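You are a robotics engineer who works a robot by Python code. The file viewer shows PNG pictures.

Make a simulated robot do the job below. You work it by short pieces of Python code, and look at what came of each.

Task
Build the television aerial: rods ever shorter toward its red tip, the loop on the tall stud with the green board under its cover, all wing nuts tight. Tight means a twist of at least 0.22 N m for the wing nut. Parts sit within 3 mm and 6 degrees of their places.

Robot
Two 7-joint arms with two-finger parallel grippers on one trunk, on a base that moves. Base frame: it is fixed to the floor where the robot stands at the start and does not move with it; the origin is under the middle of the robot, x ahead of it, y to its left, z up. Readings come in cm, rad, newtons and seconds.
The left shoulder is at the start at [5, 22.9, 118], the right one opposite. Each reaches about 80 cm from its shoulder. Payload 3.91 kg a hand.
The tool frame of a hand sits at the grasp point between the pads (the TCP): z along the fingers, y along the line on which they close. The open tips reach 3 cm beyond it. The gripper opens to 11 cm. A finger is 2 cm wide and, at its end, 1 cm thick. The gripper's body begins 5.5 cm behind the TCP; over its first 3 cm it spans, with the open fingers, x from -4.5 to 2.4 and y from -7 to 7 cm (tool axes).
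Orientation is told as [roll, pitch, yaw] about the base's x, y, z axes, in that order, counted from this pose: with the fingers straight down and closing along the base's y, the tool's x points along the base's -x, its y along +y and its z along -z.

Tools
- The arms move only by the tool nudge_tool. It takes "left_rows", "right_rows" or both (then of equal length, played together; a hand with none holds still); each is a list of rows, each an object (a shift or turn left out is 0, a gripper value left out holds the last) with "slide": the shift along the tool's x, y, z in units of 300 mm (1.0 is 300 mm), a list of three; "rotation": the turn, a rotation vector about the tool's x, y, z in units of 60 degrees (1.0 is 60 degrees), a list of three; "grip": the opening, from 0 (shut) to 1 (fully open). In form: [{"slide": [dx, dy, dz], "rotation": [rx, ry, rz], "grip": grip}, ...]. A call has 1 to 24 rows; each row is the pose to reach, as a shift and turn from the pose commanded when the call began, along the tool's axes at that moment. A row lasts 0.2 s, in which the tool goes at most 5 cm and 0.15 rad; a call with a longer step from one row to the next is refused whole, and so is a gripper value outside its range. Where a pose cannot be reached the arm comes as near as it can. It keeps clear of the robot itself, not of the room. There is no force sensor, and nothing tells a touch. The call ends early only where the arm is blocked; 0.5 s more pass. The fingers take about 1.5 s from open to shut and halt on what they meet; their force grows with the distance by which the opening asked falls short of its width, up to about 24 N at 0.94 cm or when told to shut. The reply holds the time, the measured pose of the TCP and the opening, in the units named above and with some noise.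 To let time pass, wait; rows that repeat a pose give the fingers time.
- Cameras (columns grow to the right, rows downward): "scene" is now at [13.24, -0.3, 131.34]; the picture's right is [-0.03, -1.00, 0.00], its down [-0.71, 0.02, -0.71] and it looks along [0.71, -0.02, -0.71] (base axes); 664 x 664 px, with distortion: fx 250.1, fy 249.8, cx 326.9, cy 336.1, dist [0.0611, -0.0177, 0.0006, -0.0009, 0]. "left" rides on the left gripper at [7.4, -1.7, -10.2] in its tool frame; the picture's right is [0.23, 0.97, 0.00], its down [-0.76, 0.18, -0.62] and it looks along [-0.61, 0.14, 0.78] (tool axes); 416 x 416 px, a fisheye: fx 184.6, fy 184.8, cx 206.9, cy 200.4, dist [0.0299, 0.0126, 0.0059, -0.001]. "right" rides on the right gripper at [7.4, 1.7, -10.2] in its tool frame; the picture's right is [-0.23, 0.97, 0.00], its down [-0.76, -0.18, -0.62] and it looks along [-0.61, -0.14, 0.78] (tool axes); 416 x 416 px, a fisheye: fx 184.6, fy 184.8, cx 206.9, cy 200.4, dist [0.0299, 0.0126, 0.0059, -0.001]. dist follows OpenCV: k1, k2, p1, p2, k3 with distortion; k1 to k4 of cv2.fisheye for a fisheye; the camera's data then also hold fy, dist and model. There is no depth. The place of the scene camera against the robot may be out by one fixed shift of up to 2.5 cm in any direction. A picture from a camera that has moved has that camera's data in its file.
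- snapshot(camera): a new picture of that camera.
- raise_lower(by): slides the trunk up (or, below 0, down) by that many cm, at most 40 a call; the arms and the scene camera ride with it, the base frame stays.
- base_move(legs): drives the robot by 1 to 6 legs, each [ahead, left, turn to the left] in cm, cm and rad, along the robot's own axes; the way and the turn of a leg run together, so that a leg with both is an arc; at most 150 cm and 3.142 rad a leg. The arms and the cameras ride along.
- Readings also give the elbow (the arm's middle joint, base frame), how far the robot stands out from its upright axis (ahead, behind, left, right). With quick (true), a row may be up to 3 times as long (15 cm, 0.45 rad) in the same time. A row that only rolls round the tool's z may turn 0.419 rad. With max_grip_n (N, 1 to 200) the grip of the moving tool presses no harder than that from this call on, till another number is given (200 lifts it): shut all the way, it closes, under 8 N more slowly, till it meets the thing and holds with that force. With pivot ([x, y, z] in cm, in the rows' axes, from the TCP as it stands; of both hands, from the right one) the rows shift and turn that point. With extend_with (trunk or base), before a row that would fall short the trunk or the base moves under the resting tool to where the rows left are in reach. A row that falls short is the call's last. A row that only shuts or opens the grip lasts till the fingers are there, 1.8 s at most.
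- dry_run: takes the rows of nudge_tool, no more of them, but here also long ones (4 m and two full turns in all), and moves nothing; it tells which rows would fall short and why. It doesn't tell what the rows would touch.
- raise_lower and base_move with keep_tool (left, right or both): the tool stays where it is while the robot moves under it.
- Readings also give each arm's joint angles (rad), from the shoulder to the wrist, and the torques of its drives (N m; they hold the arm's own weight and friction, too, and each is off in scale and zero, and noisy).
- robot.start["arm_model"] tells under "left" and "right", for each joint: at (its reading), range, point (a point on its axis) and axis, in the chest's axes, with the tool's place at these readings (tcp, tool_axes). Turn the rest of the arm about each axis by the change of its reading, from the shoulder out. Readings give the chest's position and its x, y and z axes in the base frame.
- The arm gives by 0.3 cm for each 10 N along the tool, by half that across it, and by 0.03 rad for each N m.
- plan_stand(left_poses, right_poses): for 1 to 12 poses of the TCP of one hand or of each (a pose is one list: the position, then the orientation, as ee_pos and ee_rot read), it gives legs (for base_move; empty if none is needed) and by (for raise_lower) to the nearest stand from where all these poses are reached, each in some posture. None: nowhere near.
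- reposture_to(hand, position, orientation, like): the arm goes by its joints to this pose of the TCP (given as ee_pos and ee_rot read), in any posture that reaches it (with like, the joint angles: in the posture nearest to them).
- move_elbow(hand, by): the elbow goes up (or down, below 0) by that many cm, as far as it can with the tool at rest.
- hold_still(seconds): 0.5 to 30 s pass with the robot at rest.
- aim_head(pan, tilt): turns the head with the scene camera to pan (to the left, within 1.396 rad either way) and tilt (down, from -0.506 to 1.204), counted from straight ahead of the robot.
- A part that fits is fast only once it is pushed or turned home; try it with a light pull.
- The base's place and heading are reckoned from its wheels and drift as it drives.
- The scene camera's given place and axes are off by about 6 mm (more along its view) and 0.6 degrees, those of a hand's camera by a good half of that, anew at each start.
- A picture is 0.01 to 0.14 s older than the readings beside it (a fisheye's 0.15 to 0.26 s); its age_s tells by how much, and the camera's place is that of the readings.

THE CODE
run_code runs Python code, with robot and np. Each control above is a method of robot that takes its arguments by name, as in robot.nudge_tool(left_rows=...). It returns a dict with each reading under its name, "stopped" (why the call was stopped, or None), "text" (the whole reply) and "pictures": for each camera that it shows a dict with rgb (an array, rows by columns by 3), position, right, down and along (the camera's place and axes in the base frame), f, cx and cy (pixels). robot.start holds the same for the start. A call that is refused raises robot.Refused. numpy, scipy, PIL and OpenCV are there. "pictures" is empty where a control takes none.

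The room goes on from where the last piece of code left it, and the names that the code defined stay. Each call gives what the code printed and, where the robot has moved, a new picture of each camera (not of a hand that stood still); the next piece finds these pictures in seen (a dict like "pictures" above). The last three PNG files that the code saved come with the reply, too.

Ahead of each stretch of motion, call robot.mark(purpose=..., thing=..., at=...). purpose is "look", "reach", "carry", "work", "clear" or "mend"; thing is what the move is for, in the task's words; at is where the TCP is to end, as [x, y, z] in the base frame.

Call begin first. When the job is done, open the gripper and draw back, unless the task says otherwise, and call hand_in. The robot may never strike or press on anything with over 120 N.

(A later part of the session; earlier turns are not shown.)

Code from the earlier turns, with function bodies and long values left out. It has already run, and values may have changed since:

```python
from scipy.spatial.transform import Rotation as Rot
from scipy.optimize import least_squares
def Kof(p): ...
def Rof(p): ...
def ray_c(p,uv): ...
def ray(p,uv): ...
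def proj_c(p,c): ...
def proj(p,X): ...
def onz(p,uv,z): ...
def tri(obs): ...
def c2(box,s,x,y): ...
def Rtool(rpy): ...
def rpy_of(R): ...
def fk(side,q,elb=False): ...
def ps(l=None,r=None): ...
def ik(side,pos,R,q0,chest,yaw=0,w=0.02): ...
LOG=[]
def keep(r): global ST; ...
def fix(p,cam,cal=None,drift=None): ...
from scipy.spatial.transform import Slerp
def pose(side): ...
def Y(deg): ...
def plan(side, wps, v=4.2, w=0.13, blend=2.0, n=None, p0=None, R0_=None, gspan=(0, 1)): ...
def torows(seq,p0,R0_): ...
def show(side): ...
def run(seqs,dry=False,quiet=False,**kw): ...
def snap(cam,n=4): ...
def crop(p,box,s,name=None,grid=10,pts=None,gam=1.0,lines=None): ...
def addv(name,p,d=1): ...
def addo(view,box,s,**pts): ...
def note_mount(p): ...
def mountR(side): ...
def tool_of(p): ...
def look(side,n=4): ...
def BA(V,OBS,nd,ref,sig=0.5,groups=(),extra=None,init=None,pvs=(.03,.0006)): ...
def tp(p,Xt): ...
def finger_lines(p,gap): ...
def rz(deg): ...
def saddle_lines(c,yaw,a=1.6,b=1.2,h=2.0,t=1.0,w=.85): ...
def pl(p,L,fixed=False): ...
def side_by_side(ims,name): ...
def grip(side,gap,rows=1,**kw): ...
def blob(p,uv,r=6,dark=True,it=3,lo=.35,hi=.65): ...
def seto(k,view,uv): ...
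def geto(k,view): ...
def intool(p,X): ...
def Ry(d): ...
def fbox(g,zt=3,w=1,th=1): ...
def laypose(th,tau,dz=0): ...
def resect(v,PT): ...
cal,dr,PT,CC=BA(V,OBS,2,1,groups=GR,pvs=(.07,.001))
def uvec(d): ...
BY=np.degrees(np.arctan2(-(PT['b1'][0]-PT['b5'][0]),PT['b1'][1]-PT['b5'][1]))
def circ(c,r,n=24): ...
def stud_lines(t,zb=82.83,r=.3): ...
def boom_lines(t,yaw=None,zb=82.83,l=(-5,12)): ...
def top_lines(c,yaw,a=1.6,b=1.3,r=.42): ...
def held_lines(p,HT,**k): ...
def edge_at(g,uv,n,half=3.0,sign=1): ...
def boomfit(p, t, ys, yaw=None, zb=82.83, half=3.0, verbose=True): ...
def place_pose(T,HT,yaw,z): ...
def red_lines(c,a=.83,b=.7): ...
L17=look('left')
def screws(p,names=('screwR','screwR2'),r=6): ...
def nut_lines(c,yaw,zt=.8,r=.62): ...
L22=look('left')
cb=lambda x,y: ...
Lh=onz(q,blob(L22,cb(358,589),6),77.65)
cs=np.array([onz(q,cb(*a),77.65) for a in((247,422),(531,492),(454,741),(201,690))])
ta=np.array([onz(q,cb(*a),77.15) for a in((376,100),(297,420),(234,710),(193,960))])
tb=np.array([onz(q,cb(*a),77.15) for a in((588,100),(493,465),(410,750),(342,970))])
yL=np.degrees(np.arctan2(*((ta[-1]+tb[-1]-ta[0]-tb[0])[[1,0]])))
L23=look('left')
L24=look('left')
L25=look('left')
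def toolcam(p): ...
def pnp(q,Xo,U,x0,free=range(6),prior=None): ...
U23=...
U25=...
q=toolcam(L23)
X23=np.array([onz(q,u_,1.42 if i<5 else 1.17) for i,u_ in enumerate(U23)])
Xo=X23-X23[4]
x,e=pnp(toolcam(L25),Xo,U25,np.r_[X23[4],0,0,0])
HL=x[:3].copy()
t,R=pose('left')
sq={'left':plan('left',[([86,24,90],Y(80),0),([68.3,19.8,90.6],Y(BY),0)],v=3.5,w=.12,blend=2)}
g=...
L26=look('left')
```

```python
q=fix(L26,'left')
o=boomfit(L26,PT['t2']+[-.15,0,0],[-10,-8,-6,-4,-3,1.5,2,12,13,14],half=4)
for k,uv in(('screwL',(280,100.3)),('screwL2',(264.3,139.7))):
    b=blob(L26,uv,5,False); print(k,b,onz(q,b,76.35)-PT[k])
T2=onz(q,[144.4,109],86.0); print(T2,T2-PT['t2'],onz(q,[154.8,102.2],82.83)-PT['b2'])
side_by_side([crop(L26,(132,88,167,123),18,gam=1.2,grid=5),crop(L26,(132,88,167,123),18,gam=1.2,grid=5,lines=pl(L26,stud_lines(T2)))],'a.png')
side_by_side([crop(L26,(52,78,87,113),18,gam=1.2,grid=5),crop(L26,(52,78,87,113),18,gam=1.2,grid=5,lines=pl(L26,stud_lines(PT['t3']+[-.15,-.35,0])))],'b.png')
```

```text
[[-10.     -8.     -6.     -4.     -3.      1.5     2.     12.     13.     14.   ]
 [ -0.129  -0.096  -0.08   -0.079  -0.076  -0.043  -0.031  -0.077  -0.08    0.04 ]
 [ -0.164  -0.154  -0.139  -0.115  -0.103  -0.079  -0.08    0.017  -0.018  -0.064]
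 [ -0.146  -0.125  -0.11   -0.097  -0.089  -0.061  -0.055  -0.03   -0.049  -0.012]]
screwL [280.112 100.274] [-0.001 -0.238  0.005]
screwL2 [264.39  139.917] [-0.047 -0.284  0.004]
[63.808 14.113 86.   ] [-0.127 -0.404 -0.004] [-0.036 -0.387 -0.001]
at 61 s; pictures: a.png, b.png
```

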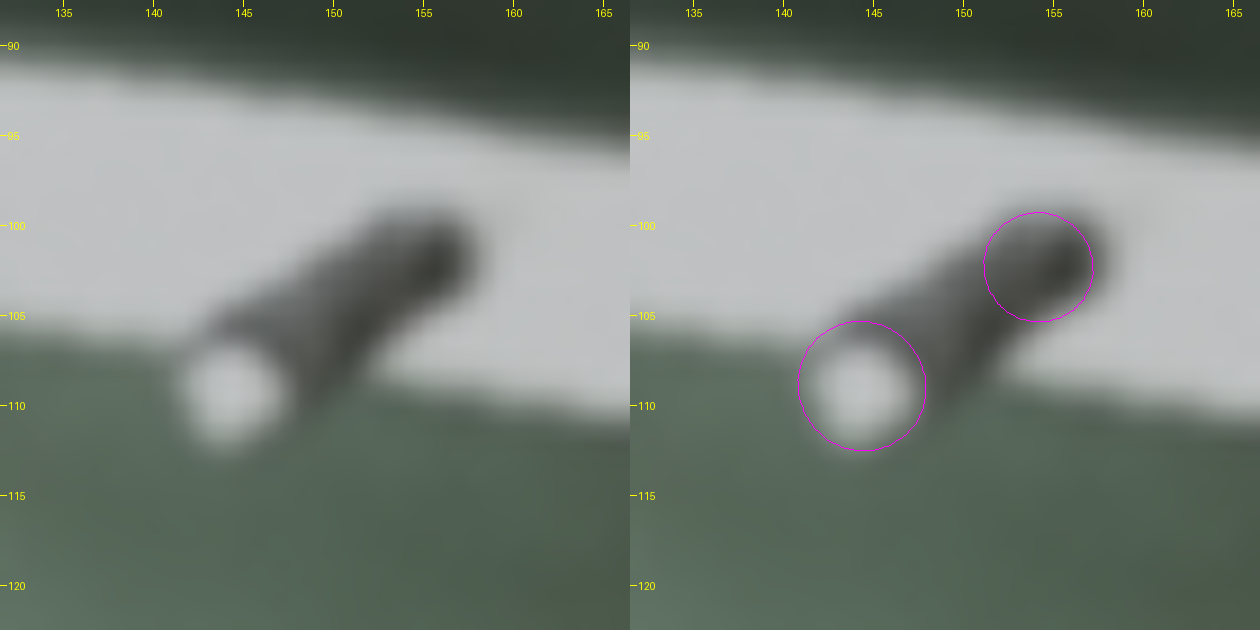

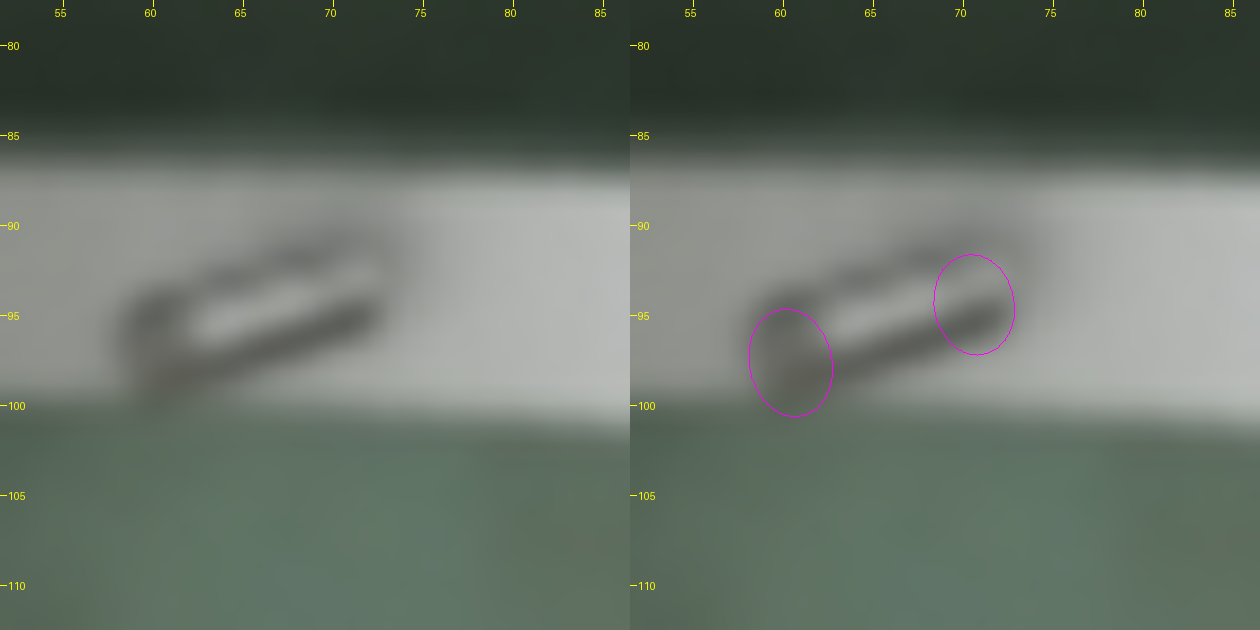

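```python
Ro=Rot.from_rotvec(np.radians([1.1,1.3,.35])).as_matrix(); Rt=Y(-2.35)@Ro.T
T2=np.array([63.77,14.17,86.15]); HL=np.array([4.205,-.13,1.09])
p_=T2-Rt@HL; p_[2]=88.75
r=run({'left':plan('left',[(p_,Rt,0)],v=2)}); L27=look('left'); q=fix(L27,'left')
o=boomfit(L27,[63.73,14.17,0],[-8,-7,-6,-5,-4,5,6,7,8,12],yaw=-2.35,half=4)
for k in('screwL','screwL2'):
    b=blob(L27,proj(q,PT[k]+[0,-.25,0]),5,False); print(k,b,onz(q,b,76.35)-PT[k])
t,R=tool_of(L27); print('hole',t+R@HL)
crop(L27,(90,60,350,200),5.2,'a.png',gam=.7,lines=pl(L27,stud_lines(T2)+stud_lines(PT['t3']+[-.2,-.35,0])+stud_lines(PT['t1']+[-.05,-.3,0])+[tp(L27,l) for l in top_lines(HL,0,2.5,2.5)]))
crop(L27,(200,115,236,151),20,'b.png',gam=.6,grid=5,lines=pl(L27,[circ(T2,.25)]))
```

```text
left [68.13, 14.39, 88.54] [ 1.09 -1.15 -1.95] gap 4.29 q [1.4, 1.166, -1.426, 2.128, -1.66, 1.607, -1.827] tq [8.01, 1.34, 5.52, 0.11, 0.03, -0.01, 0.25] elb [59.24, 42.74, 107.08]
t 62.2 rows 6 chest [22.45, 3.53, 109.01]
left tool from cam [68.017 14.376 88.565] [ 1.022 -1.166 -1.997]
[[-8.    -7.    -6.    -5.    -4.     5.     6.     7.     8.    12.   ]
 [ 0.236  0.226  0.226  0.227  0.227  0.133  0.151  0.144  0.145  0.019]
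 [ 0.165  0.165  0.163  0.16   0.15   0.283  0.243  0.128 -0.189    nan]
 [ 0.2    0.196  0.195  0.194  0.189  0.208  0.197  0.136 -0.022    nan]]
screwL [319.083 115.962] [ 0.17  -0.251  0.005]
screwL2 [300.627 153.406] [ 0.046 -0.274  0.004]
hole [63.834 14.411 87.388]
at 62 s; pictures: scene, left, a.png, b.png
```

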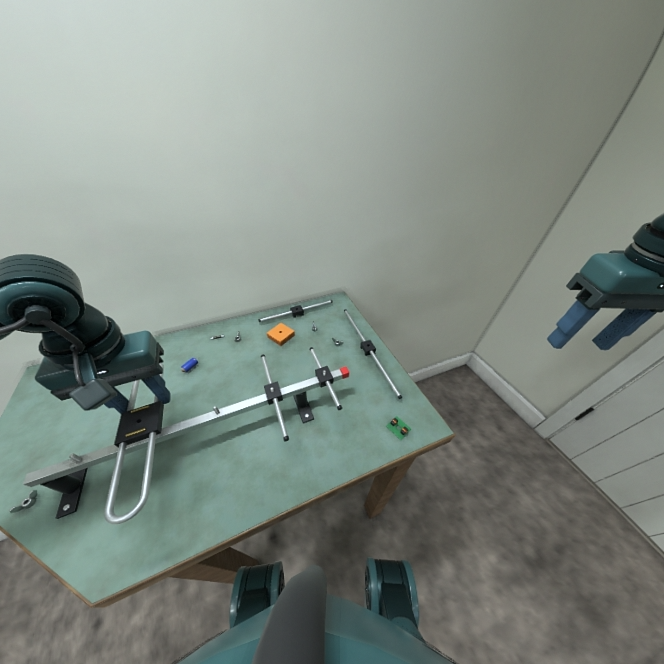

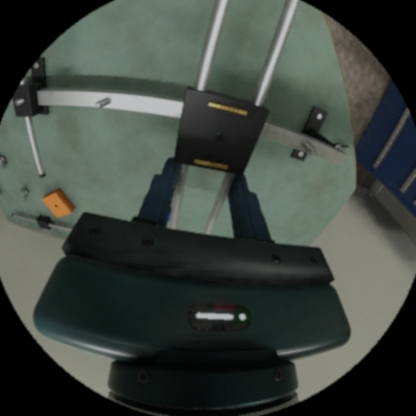

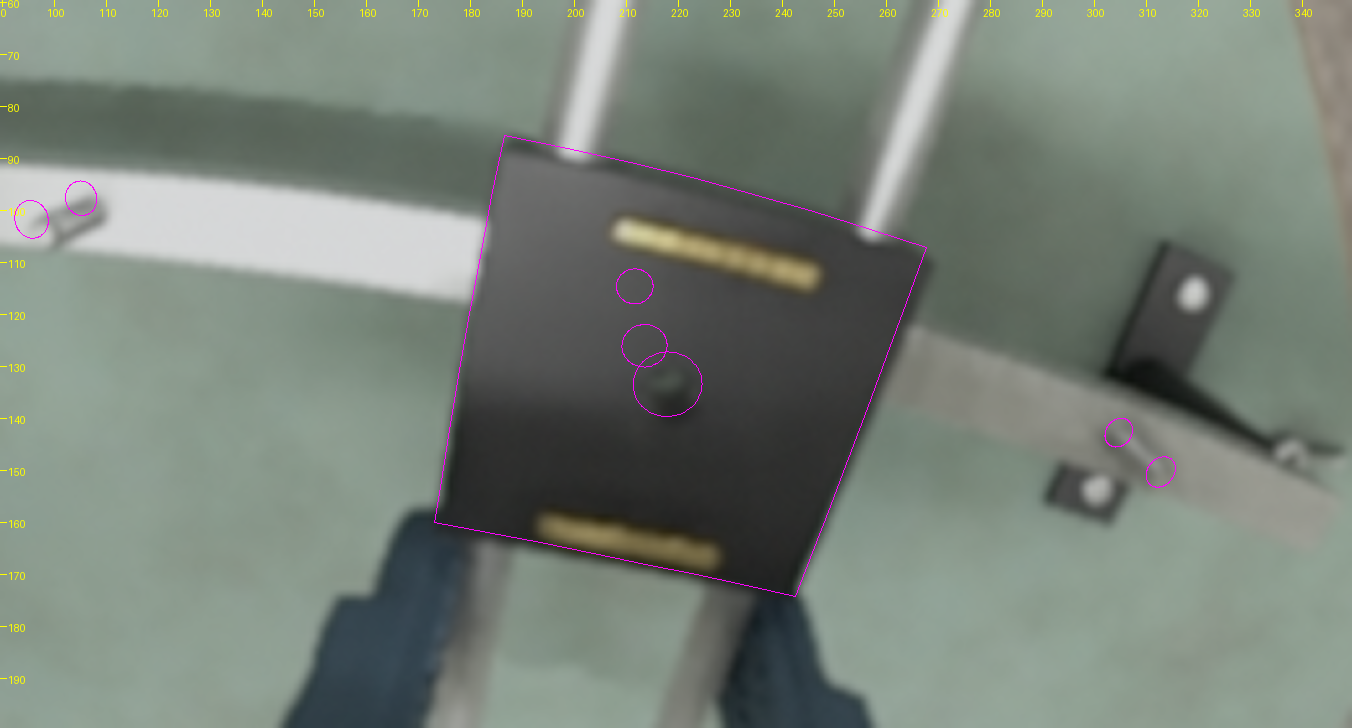

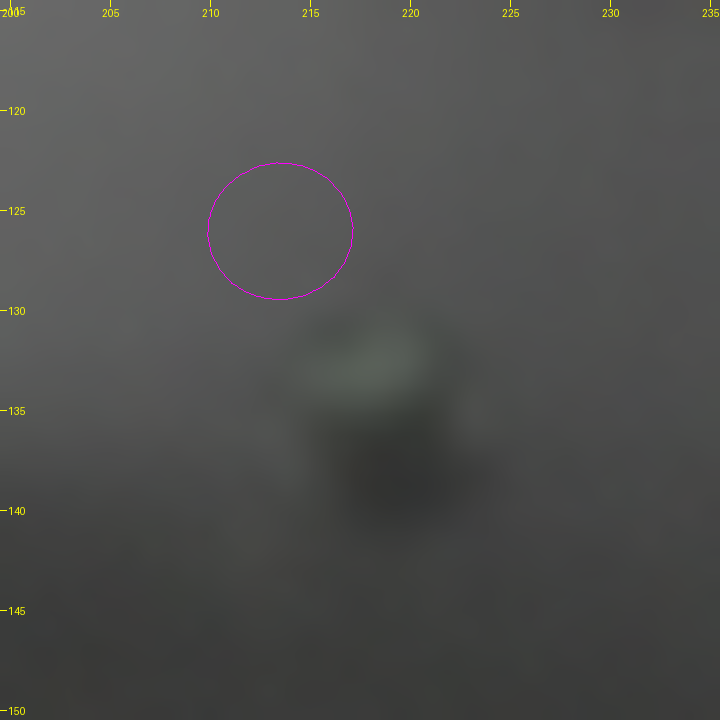

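```python
crop(L27,(165,78,280,182),10,'a.png',gam=.6,grid=5)
side_by_side([crop(L27,(86,85,121,120),18,gam=1.2,grid=5),crop(L27,(292,130,327,165),18,gam=1.,grid=5)],'b.png')
S11=snap('scene',6); crop(S11,(95,370,190,530),7,'c.png',gam=.6)
```

```text
at 62 s; pictures: a.png, b.png, c.png
```

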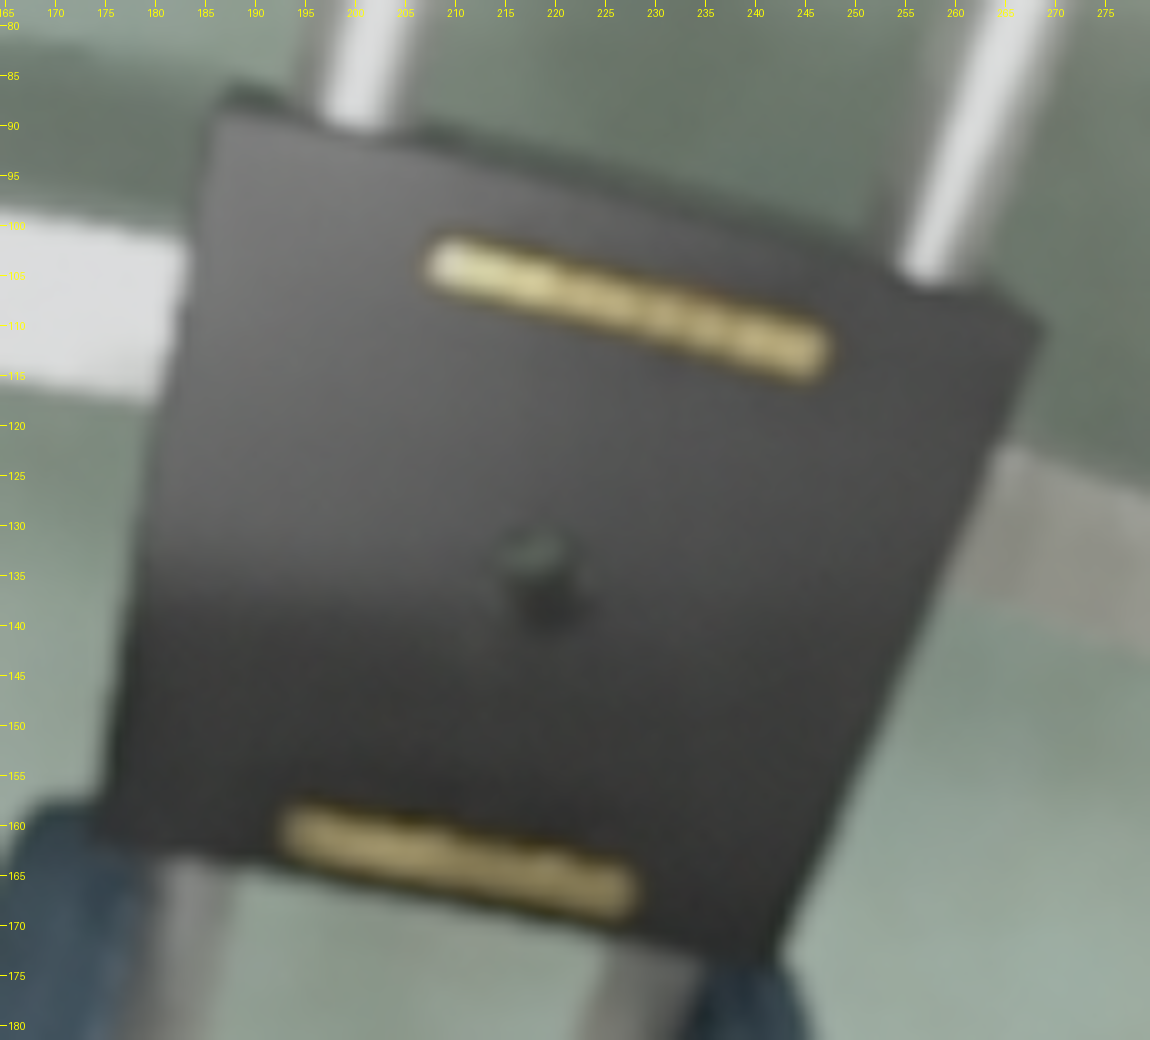

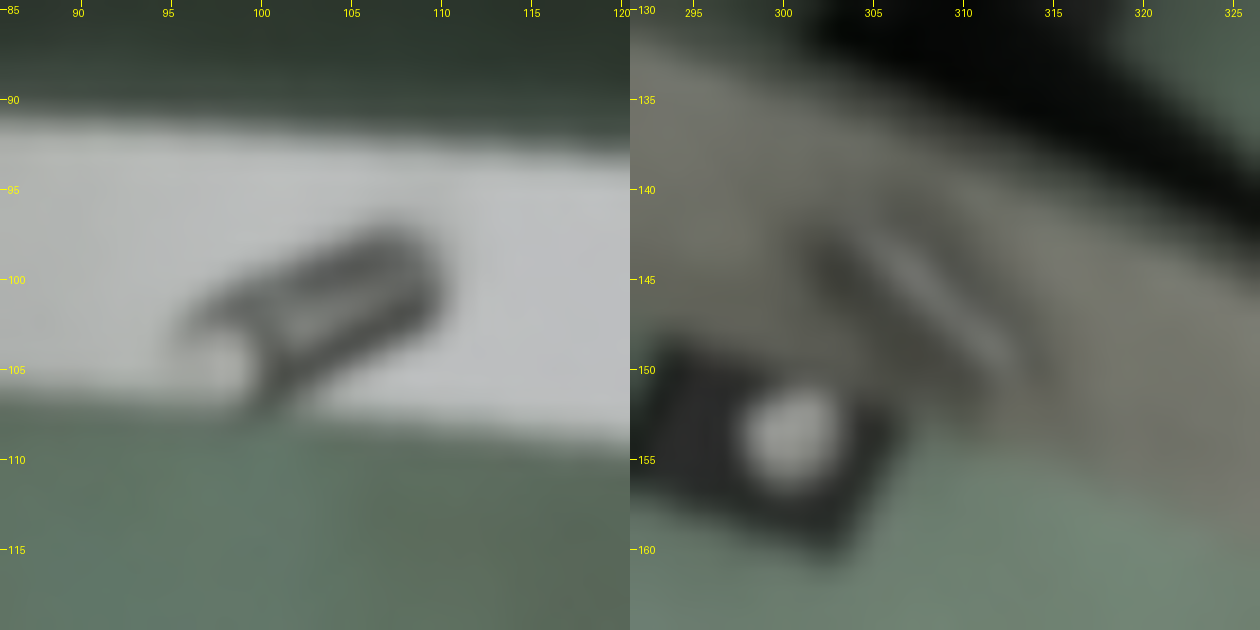

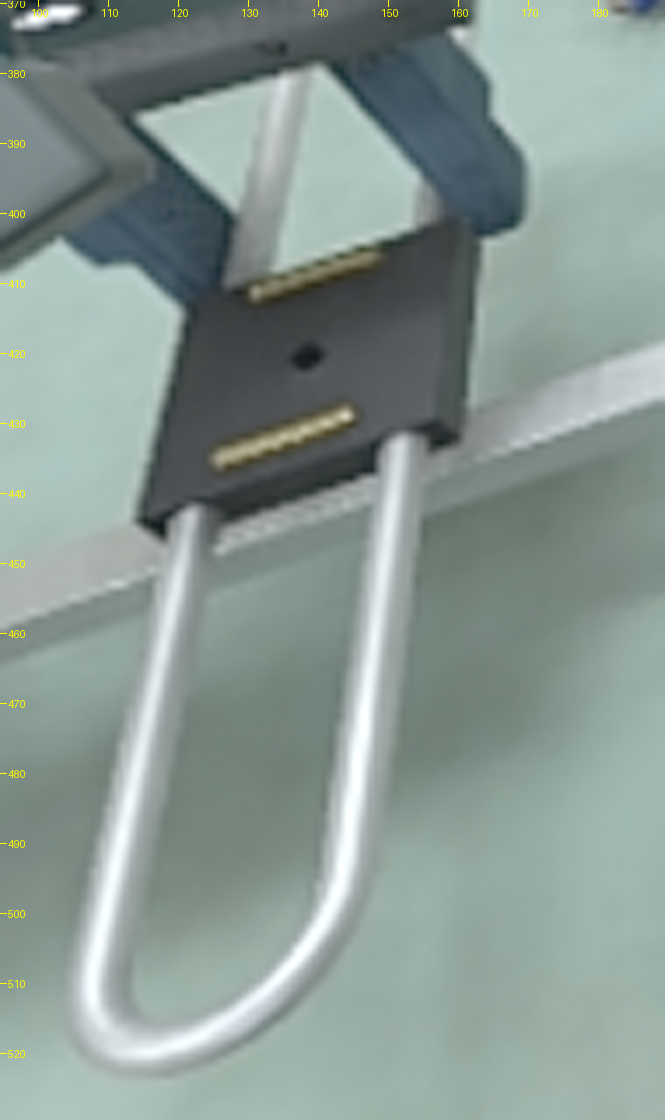

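```python
U27=[c2((165,78),10,*a) for a in((208,112),(1047,322),(775,970),(88,840),(540,578),(428,258),(830,357),(282,826),(636,897))]
x,e=pnp(toolcam(L27),Xo,U27,np.r_[X23[4],0,0,0]); print(x,e)
t,R=tool_of(L27); Ro=Rot.from_rotvec(np.radians(x[3:])).as_matrix()
print('hole top',t+R@x[:3],'hole bottom',t+R@(x[:3]+Ro@[0,0,1.1]),'obj rpy',np.degrees(rpy_of(R@Ro)))
q=fix(L27,'left')
for k,uv,z in(('b3',(107.2,100.3),82.83),('t3',(97.9,104.7),84.54),('b1',(304.5,143.6),82.83),('t1',(312.5,151.5),84.54)): print(k,onz(q,uv,z),onz(q,uv,z)-PT[k])
q=fix(L26,'left')
for k,uv,z in(('b3',(70.9,93.6),82.83),('t3',(60.4,97),84.54),('b2',(154.8,102.2),82.83)): print(k,onz(q,uv,z),onz(q,uv,z)-PT[k])
for z in (86,86.2,86.4,86.6): print(z,onz(q,[144.4,109],z))
print(ST['left_joint torques'],LOG[-2]['left_joint torques'])
```

```text
[ 4.156 -0.141  0.829  2.152  5.853  0.245] 0.5060678925574087
hole top [63.877 14.393 87.649] hole bottom [63.787 14.375 86.553] obj rpy [-1.139  4.686 -2.247]
b3 [63.573  4.906 82.83 ] [ 0.072 -0.161 -0.001]
t3 [63.583  4.907 84.54 ] [ 0.034 -0.153 -0.001]
b1 [64.193 23.665 82.83 ] [-0.001 -0.297  0.007]
t1 [64.222 23.68  84.54 ] [ 0.064 -0.274 -0.006]
b3 [63.306  4.753 82.83 ] [-0.195 -0.314 -0.001]
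t3 [63.329  4.712 84.54 ] [-0.22  -0.348 -0.001]
b2 [63.782 14.169 82.83 ] [-0.036 -0.387 -0.001]
86 [63.808 14.113 86.   ]
86.2 [63.76  14.171 86.2  ]
86.4 [63.712 14.23  86.4  ]
86.6 [63.664 14.288 86.6  ]
[8.01, 1.34, 5.52, 0.11, 0.03, -0.01, 0.25] [6.46, 1.44, 5.69, -0.42, 0.19, 0.14, 0.27]
at 62 s; pictures: none, as the robot has not moved
```

```python
x27=x.copy(); Ro=Rot.from_rotvec(np.radians([1.6,5.3,.3])).as_matrix(); HB=x[:3]+Ro@[0,0,1.1]
t,R=pose('left'); hb=t+R@HB; Rn=Y(-2.35)@Ro.T; tgt=np.array([63.93,14.32,hb[2]])
sl=Slerp([0,1],Rot.from_matrix([R,Rn])); seq=[]
for s,dz in((.4,.1),(.8,.12),(1,.1),(1,-.1),(1,-.4),(1,-.7),(1,-.9)):
    Rk=sl(s).as_matrix(); seq.append((hb+(tgt-hb)*s+[0,0,dz]-Rk@HB,Rk,0))
r=run({'left':seq}); L28=look('left')
side_by_side([crop(L27,(165,78,280,182),6,gam=.6),crop(L28,(165,78,280,182),6,gam=.6)],'a.png')
t,R=tool_of(L28); print(t+R@HB)
```

```text
left [68.21, 14.16, 88.23] [ 1.72 -5.04 -2.52] gap 4.27 q [1.391, 1.164, -1.435, 2.171, -1.74, 1.597, -1.791] tq [6.62, 1.22, 4.58, 0.22, -0.18, -0.36, 0.32] elb [59.34, 42.62, 106.55]
t 63.9 rows 7 chest [22.42, 3.54, 109.02]
left tool from cam [68.018 14.117 88.262] [ 1.729 -5.084 -2.416]
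[63.947 14.174 85.964]
at 64 s; pictures: scene, left, a.png
```

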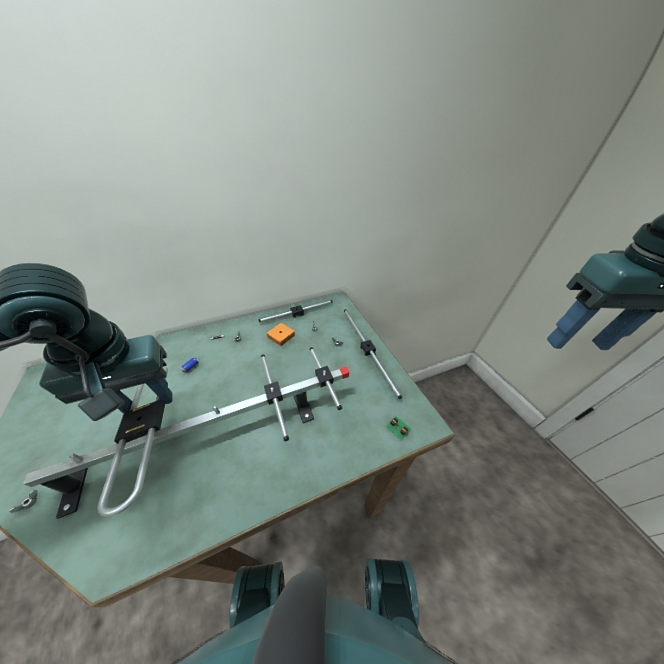

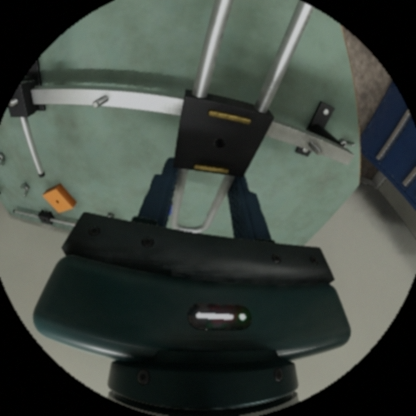

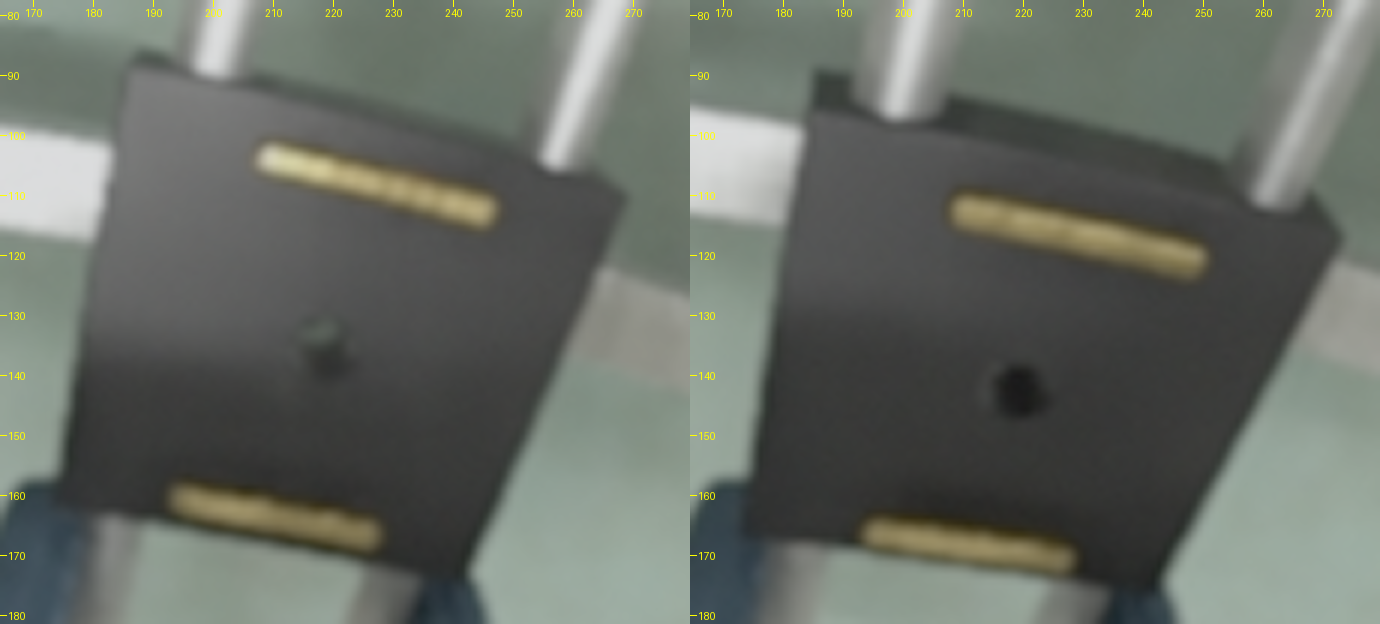

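```python
crop(L28,(165,78,280,182),10,'a.png',gam=.5,grid=5)
side_by_side([crop(L28,(84,84,119,119),18,gam=1.2,grid=5),crop(L28,(294,129,329,164),18,gam=1.,grid=5)],'b.png')
S12=snap('scene',6)
side_by_side([crop(S12,(105,390,180,460),9,gam=.5,grid=10),crop(L17,(2,170,66,230),10,gam=.55)],'c.png')
o=boomfit(L28,[63.93,14.3,0],[-8,-7,-6,-5,-4,5,6,7,8,12],yaw=-2.35,half=4)
q=fix(L28,'left')
for k in('screwL','screwL2'):
    b=blob(L28,proj(q,PT[k]+[0,-.25,0]),5,False); print(k,b,onz(q,b,76.35)-PT[k])
```

```text
[[-8.    -7.    -6.    -5.    -4.     5.     6.     7.     8.    12.   ]
 [-0.01  -0.008 -0.004 -0.01   0.002 -0.054 -0.053 -0.063 -0.052 -0.203]
 [-0.072 -0.065 -0.071 -0.07  -0.068 -0.132 -0.069 -0.094 -0.069  0.243]
 [-0.041 -0.037 -0.038 -0.04  -0.033 -0.093 -0.061 -0.078 -0.06   0.02 ]]
screwL [325.702 111.401] [ 0.127 -0.118  0.005]
screwL2 [304.04  147.065] [-0.174 -0.517  0.004]
at 64 s; pictures: a.png, b.png, c.png
```

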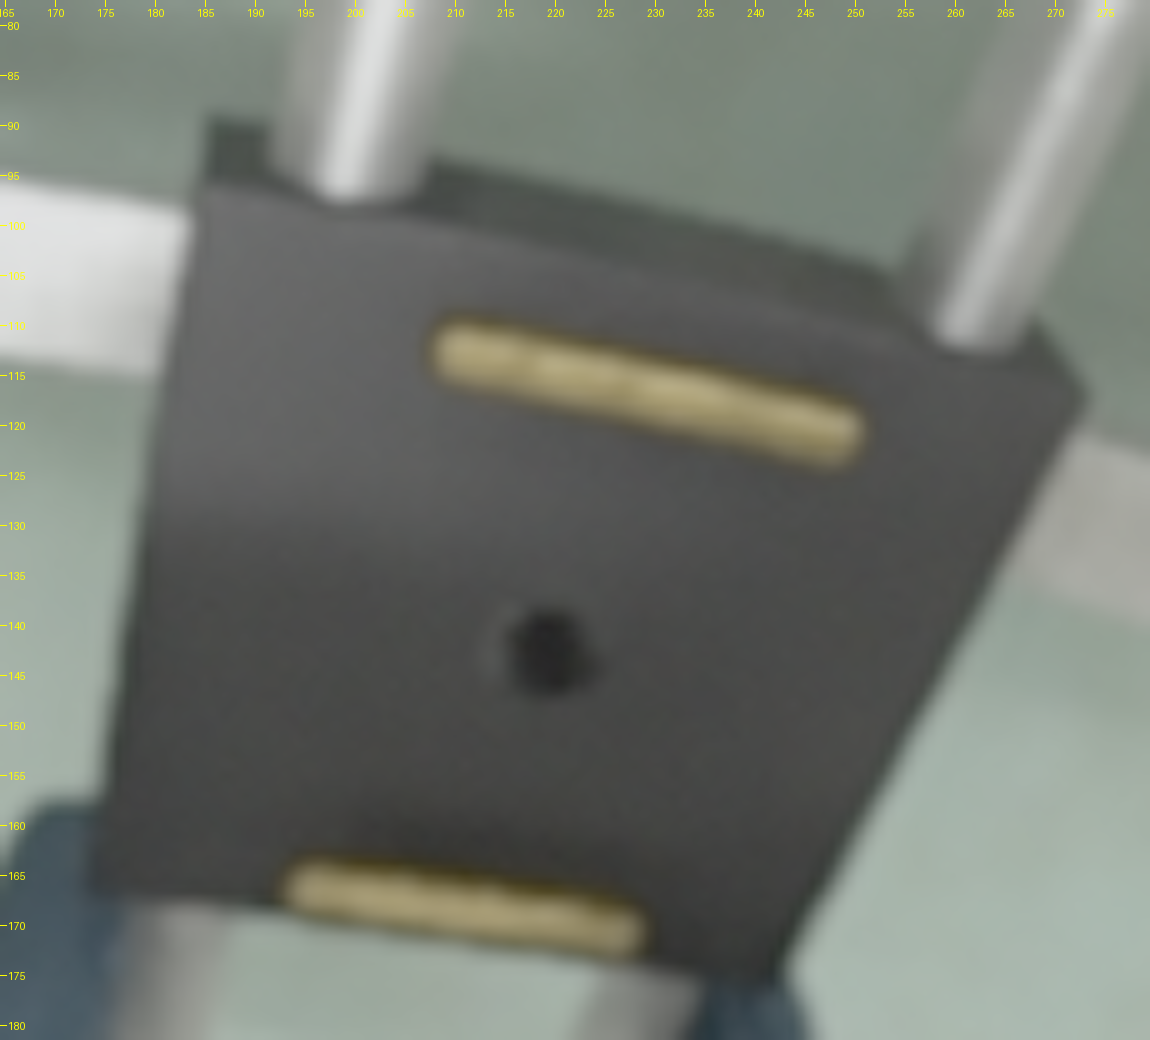

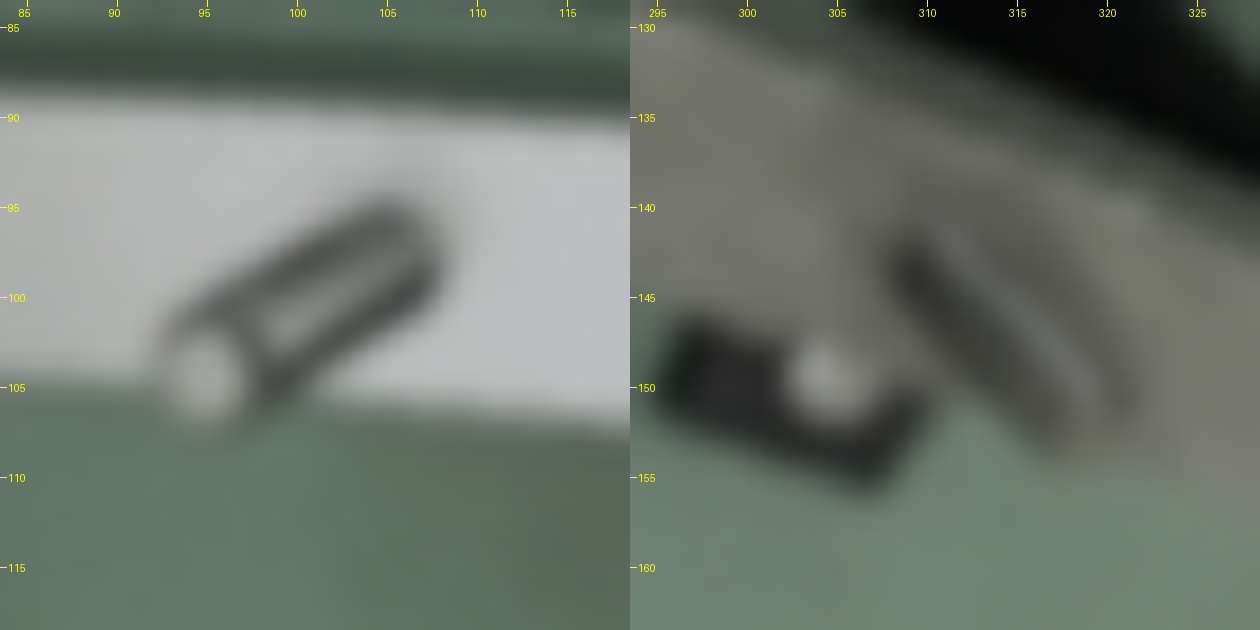

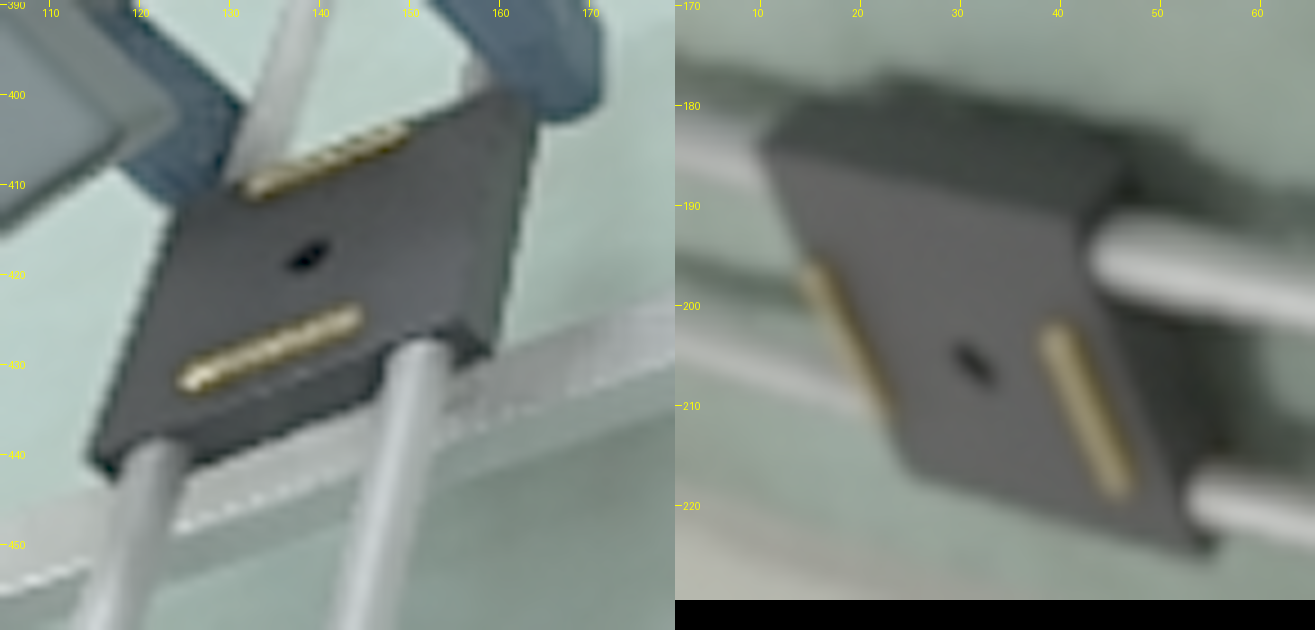

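```python
XB=np.array([[2.5,-2.5,0],[2.5,2.5,0],[-2.5,2.5,0],[-2.5,-2.5,0],[0,0,0]])
U28=[c2((165,78),10,*a) for a in((199,183),(1093,398),(778,990),(84,897),(548,651))]
for p,U in((L23,U23),(L25,U25),(L27,U27),(L28,U28)):
    x,e=pnp(toolcam(p),XB,U[:5],np.r_[X23[4],0,0,0]); t,R=tool_of(p); Ro=Rot.from_rotvec(np.radians(x[3:])).as_matrix()
    print(x,round(e,2),'top',t+R@x[:3],'bot',t+R@(x[:3]+Ro@[0,0,1.1]),'rpy',np.degrees(rpy_of(R@Ro)))
qt=toolcam(L28)
for th in(.9,1,1.1,1.2,1.3): print(th,proj(qt,x[:3]+np.array([[2.5,-2.5,th],[2.5,2.5,th]])@Ro.T).ravel())
print(c2((165,78),10,207,115),c2((165,78),10,1040,322))
q=fix(L28,'left')
for k,uv,z in(('b3',(105.0,98.3),82.83),('t3',(95.0,104.3),84.54),('b1',(310.6,143),82.83),('t1',(318.8,151.5),84.54)): print(k,onz(q,uv,z),onz(q,uv,z)-PT[k])
print('tall top, several views',[(v,onz(CC[v],geto('t2',v),86.0)) for v in('S1','S2','L1','R1','L6')])
```

```text
[ 4.195 -0.11   1.405 -0.244 -0.897 -0.353] 0.28 top [90.229 20.371 77.653] bot [90.224 20.384 76.553] rpy [ 0.285 -0.666 86.817]
[ 4.195 -0.131  1.065  1.129  0.483  0.092] 0.3 top [89.754 20.114 81.163] bot [89.772 20.102 80.063] rpy [-0.971  0.595 86.459]
[ 4.115 -0.112  0.903  1.588  5.488 -0.294] 0.28 top [63.92  14.422 87.576] bot [63.837 14.414 86.48 ] rpy [-0.558  4.322 -1.684]
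[ 3.926 -0.032  0.225  6.076 13.722 -0.033] 0.12 top [64.129 14.256 87.69 ] bot [63.961 14.179 86.605] rpy [-4.385  8.628 -2.701]
0.9 [185.281  89.937 269.03  109.975]
1 [185.36   89.327 268.529 109.239]
1.1 [185.437  88.728 268.033 108.514]
1.2 [185.514  88.138 267.543 107.8  ]
1.3 [185.589  87.559 267.059 107.096]
[185.2, 89.0] [268.5, 109.7]
b3 [63.551  4.877 82.83 ] [ 0.05  -0.19  -0.001]
t3 [63.566  4.851 84.54 ] [ 0.017 -0.208 -0.001]
b1 [64.246 23.78  82.83 ] [ 0.052 -0.182  0.007]
t1 [64.206 23.76  84.54 ] [ 0.048 -0.194 -0.006]
tall top, several views [('S1', array([64.031, 14.582, 86.   ])), ('S2', array([64.049, 14.636, 86.   ])), ('L1', array([64.07 , 14.482, 86.   ])), ('R1', array([63.773, 14.571, 86.   ])), ('L6', array([63.843, 14.388, 86.   ]))]
at 64 s; pictures: none, as the robot has not moved
```

```python
XB=np.array([[2.6,-2.6,0],[2.6,2.6,0],[-2.6,2.6,0],[-2.6,-2.6,0],[0,0,0]])
x,e=pnp(toolcam(L28),XB,U28,np.r_[X23[4],0,0,0]); Ro=Rot.from_rotvec(np.radians(x[3:])).as_matrix(); HB=x[:3]+Ro@[0,0,1.03]; xL=x.copy()
t,R=pose('left'); hb=t+R@HB; print(x,e,hb)
robot.mark(purpose="mend",thing="loop",at=[68,14.3,86.3])
Rn=Y(-2.3)@Ro.T; tgt=np.array([63.90,14.32,hb[2]]); sl=Slerp([0,1],Rot.from_matrix([R,Rn])); seq=[]
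for s,dz in((.1,.3),(.45,.45),(.85,.45),(1,.4),(1,.33)):
    Rk=sl(s).as_matrix(); seq.append((hb+(tgt-hb)*s+[0,0,dz]-Rk@HB,Rk,0))
r=run({'left':seq}); L29=look('left')
def box_lines(p,x,b=2.6):
    Ro=Rot.from_rotvec(np.radians(x[3:])).as_matrix(); return [tp(p,x[:3]+l@Ro.T) for l in top_lines([0,0,0],0,b,b,.4)]
crop(L29,(165,78,280,182),10,'a.png',gam=.5,grid=5,lines=pl(L29,box_lines(L29,xL)))
q=fix(L29,'left'); u3=proj(q,PT['b3']+[.05,-.2,.8]).astype(int); u1=proj(q,PT['b1']+[.05,-.2,.8]).astype(int)
side_by_side([crop(L29,(u[0]-17,u[1]-17,u[0]+18,u[1]+18),18,gam=1.1,grid=5,lines=pl(L29,stud_lines(T))) for u,T in((u3,[63.56,4.865,84.54]),(u1,[64.225,23.77,84.54]))],'b.png')
o=boomfit(L29,[63.9,14.32,0],[-8,-7,-6,-5,-4,5,6,7,8],yaw=-2.1,half=4)
t,R=tool_of(L29); print(t+R@HB)
```

```text
[ 3.777  0.035  0.644  6.076 13.722 -0.033] 0.11983894344928576 [64.161 14.256 86.272]
left [67.55, 14.11, 88.95] [  6.25 -13.98  -2.98] gap 4.27 q [1.438, 1.136, -1.491, 2.279, -1.892, 1.663, -1.656] tq [7.53, 1.55, 5.52, 0.25, -0.04, 0.09, 0.21] elb [59.85, 42.24, 107.32]
t 65.3 rows 5 chest [22.45, 3.54, 109.02]
left tool from cam [67.585 13.981 88.875] [  6.115 -13.925  -2.827]
[[-8.    -7.    -6.    -5.    -4.     5.     6.     7.     8.   ]
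 [ 0.202  0.198  0.192  0.188  0.178    nan  0.109  0.1    0.091]
 [ 0.143  0.14   0.13   0.122  0.093    nan  0.066  0.055  0.04 ]
 [ 0.172  0.169  0.161  0.155  0.136    nan  0.087  0.078  0.065]]
[64.086 14.256 86.318]
at 65 s; pictures: scene, left, a.png, b.png
```

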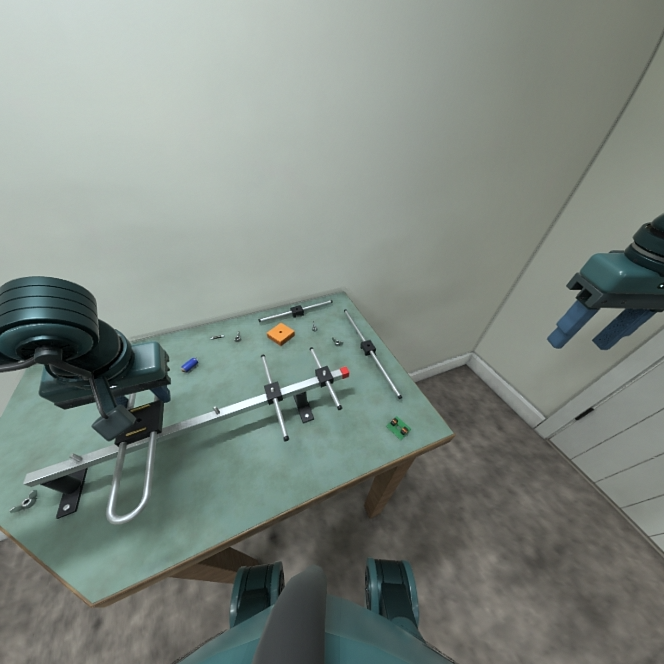

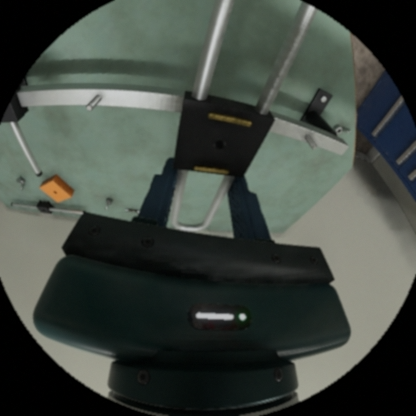

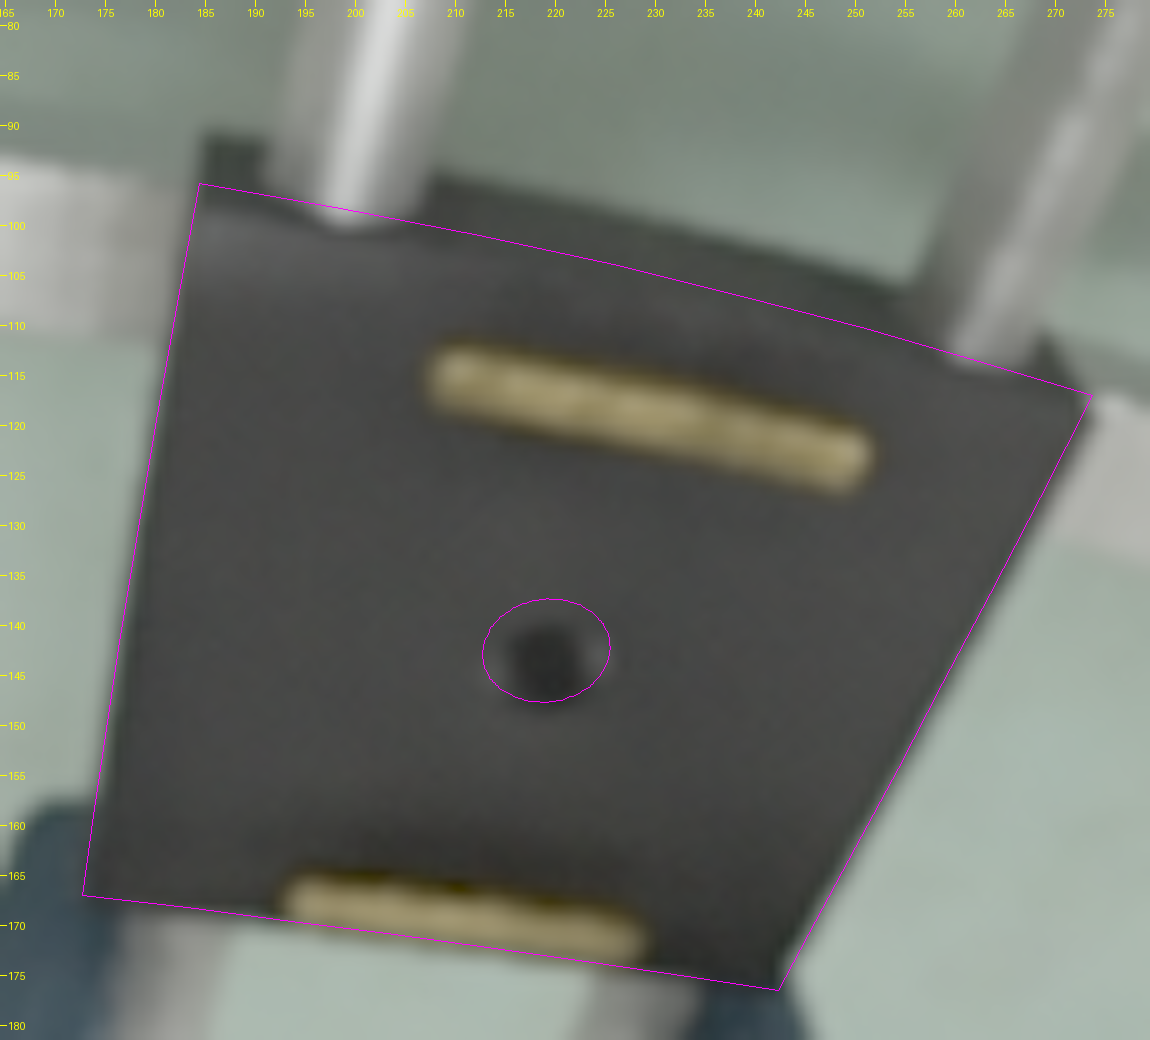

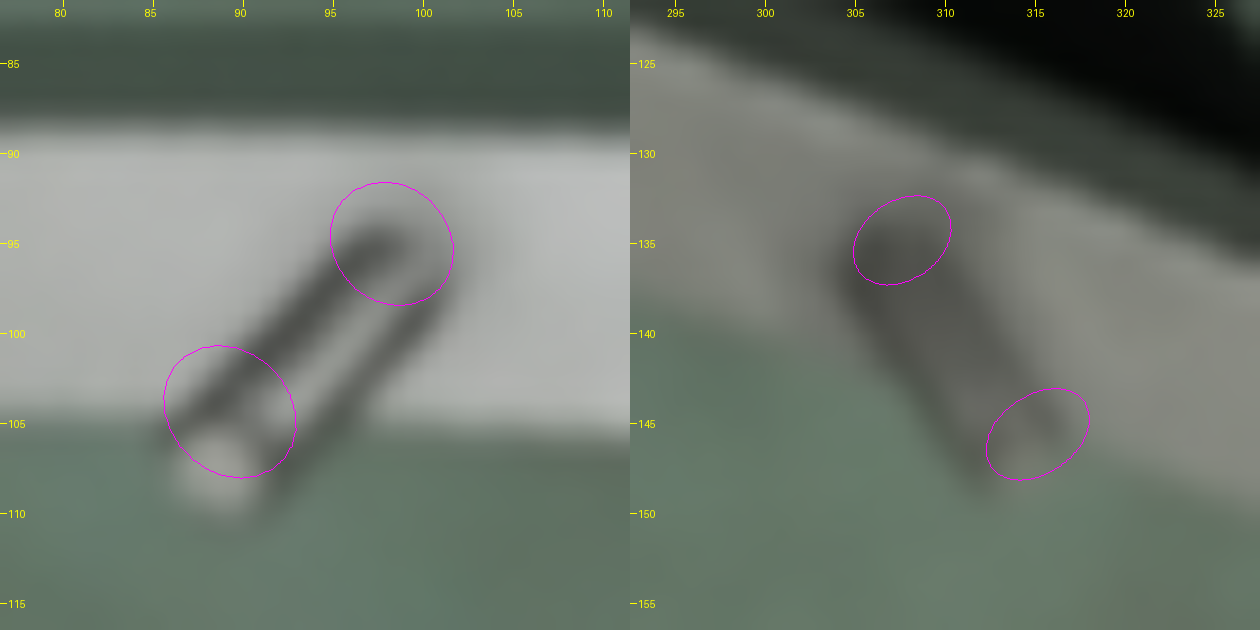

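```python
crop(L29,(165,78,280,182),10,'a.png',gam=.45,grid=5)
U29=[c2((165,78),10,*a) for a in((197,209),(1097,416),(778,998),(84,906),(546,666))]
x,e=pnp(toolcam(L29),XB,U29,xL); Ro=Rot.from_rotvec(np.radians(x[3:])).as_matrix(); HB=x[:3]+Ro@[0,0,1.03]
t,R=tool_of(L29); print(x,e,t+R@HB,np.degrees(rpy_of(R@Ro)))
q=fix(L29,'left')
for k,uv,z in(('b3',(98.3,97.2),82.83),('t3',(88.8,107.3),84.54),('b1',(306.8,136),82.83),('t1',(314.5,147),84.54)): print(k,onz(q,uv,z),onz(q,uv,z)-PT[k])
S13=snap('scene',6); crop(S13,(95,380,190,530),7,'c.png',gam=.5)
for s in LOG[-5:]: print(s['left_joint torques'],s['left_ee_pos'])
```

```text
[ 3.693  0.052  0.588  6.187 15.09  -0.149] 0.08815033690900449 [64.13  14.262 86.394] [-0.213  1.13  -1.899]
b3 [63.744  4.841 82.83 ] [ 0.243 -0.226 -0.001]
t3 [63.794  4.78  84.54 ] [ 0.245 -0.28  -0.001]
b1 [64.37  23.751 82.83 ] [ 0.175 -0.211  0.007]
t1 [64.38  23.794 84.54 ] [ 0.223 -0.16  -0.006]
[13.05, 2.5, 5.36, -0.17, 0.19, 0.09, 0.15] [89.879, 24.312, 82.22]
[6.46, 1.44, 5.69, -0.42, 0.19, 0.14, 0.27] [68.044, 19.872, 90.557]
[8.01, 1.34, 5.52, 0.11, 0.03, -0.01, 0.25] [68.017, 14.376, 88.565]
[6.62, 1.22, 4.58, 0.22, -0.18, -0.36, 0.32] [68.018, 14.117, 88.262]
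[7.53, 1.55, 5.52, 0.25, -0.04, 0.09, 0.21] [67.585, 13.981, 88.875]
at 65 s; pictures: a.png, c.png
```

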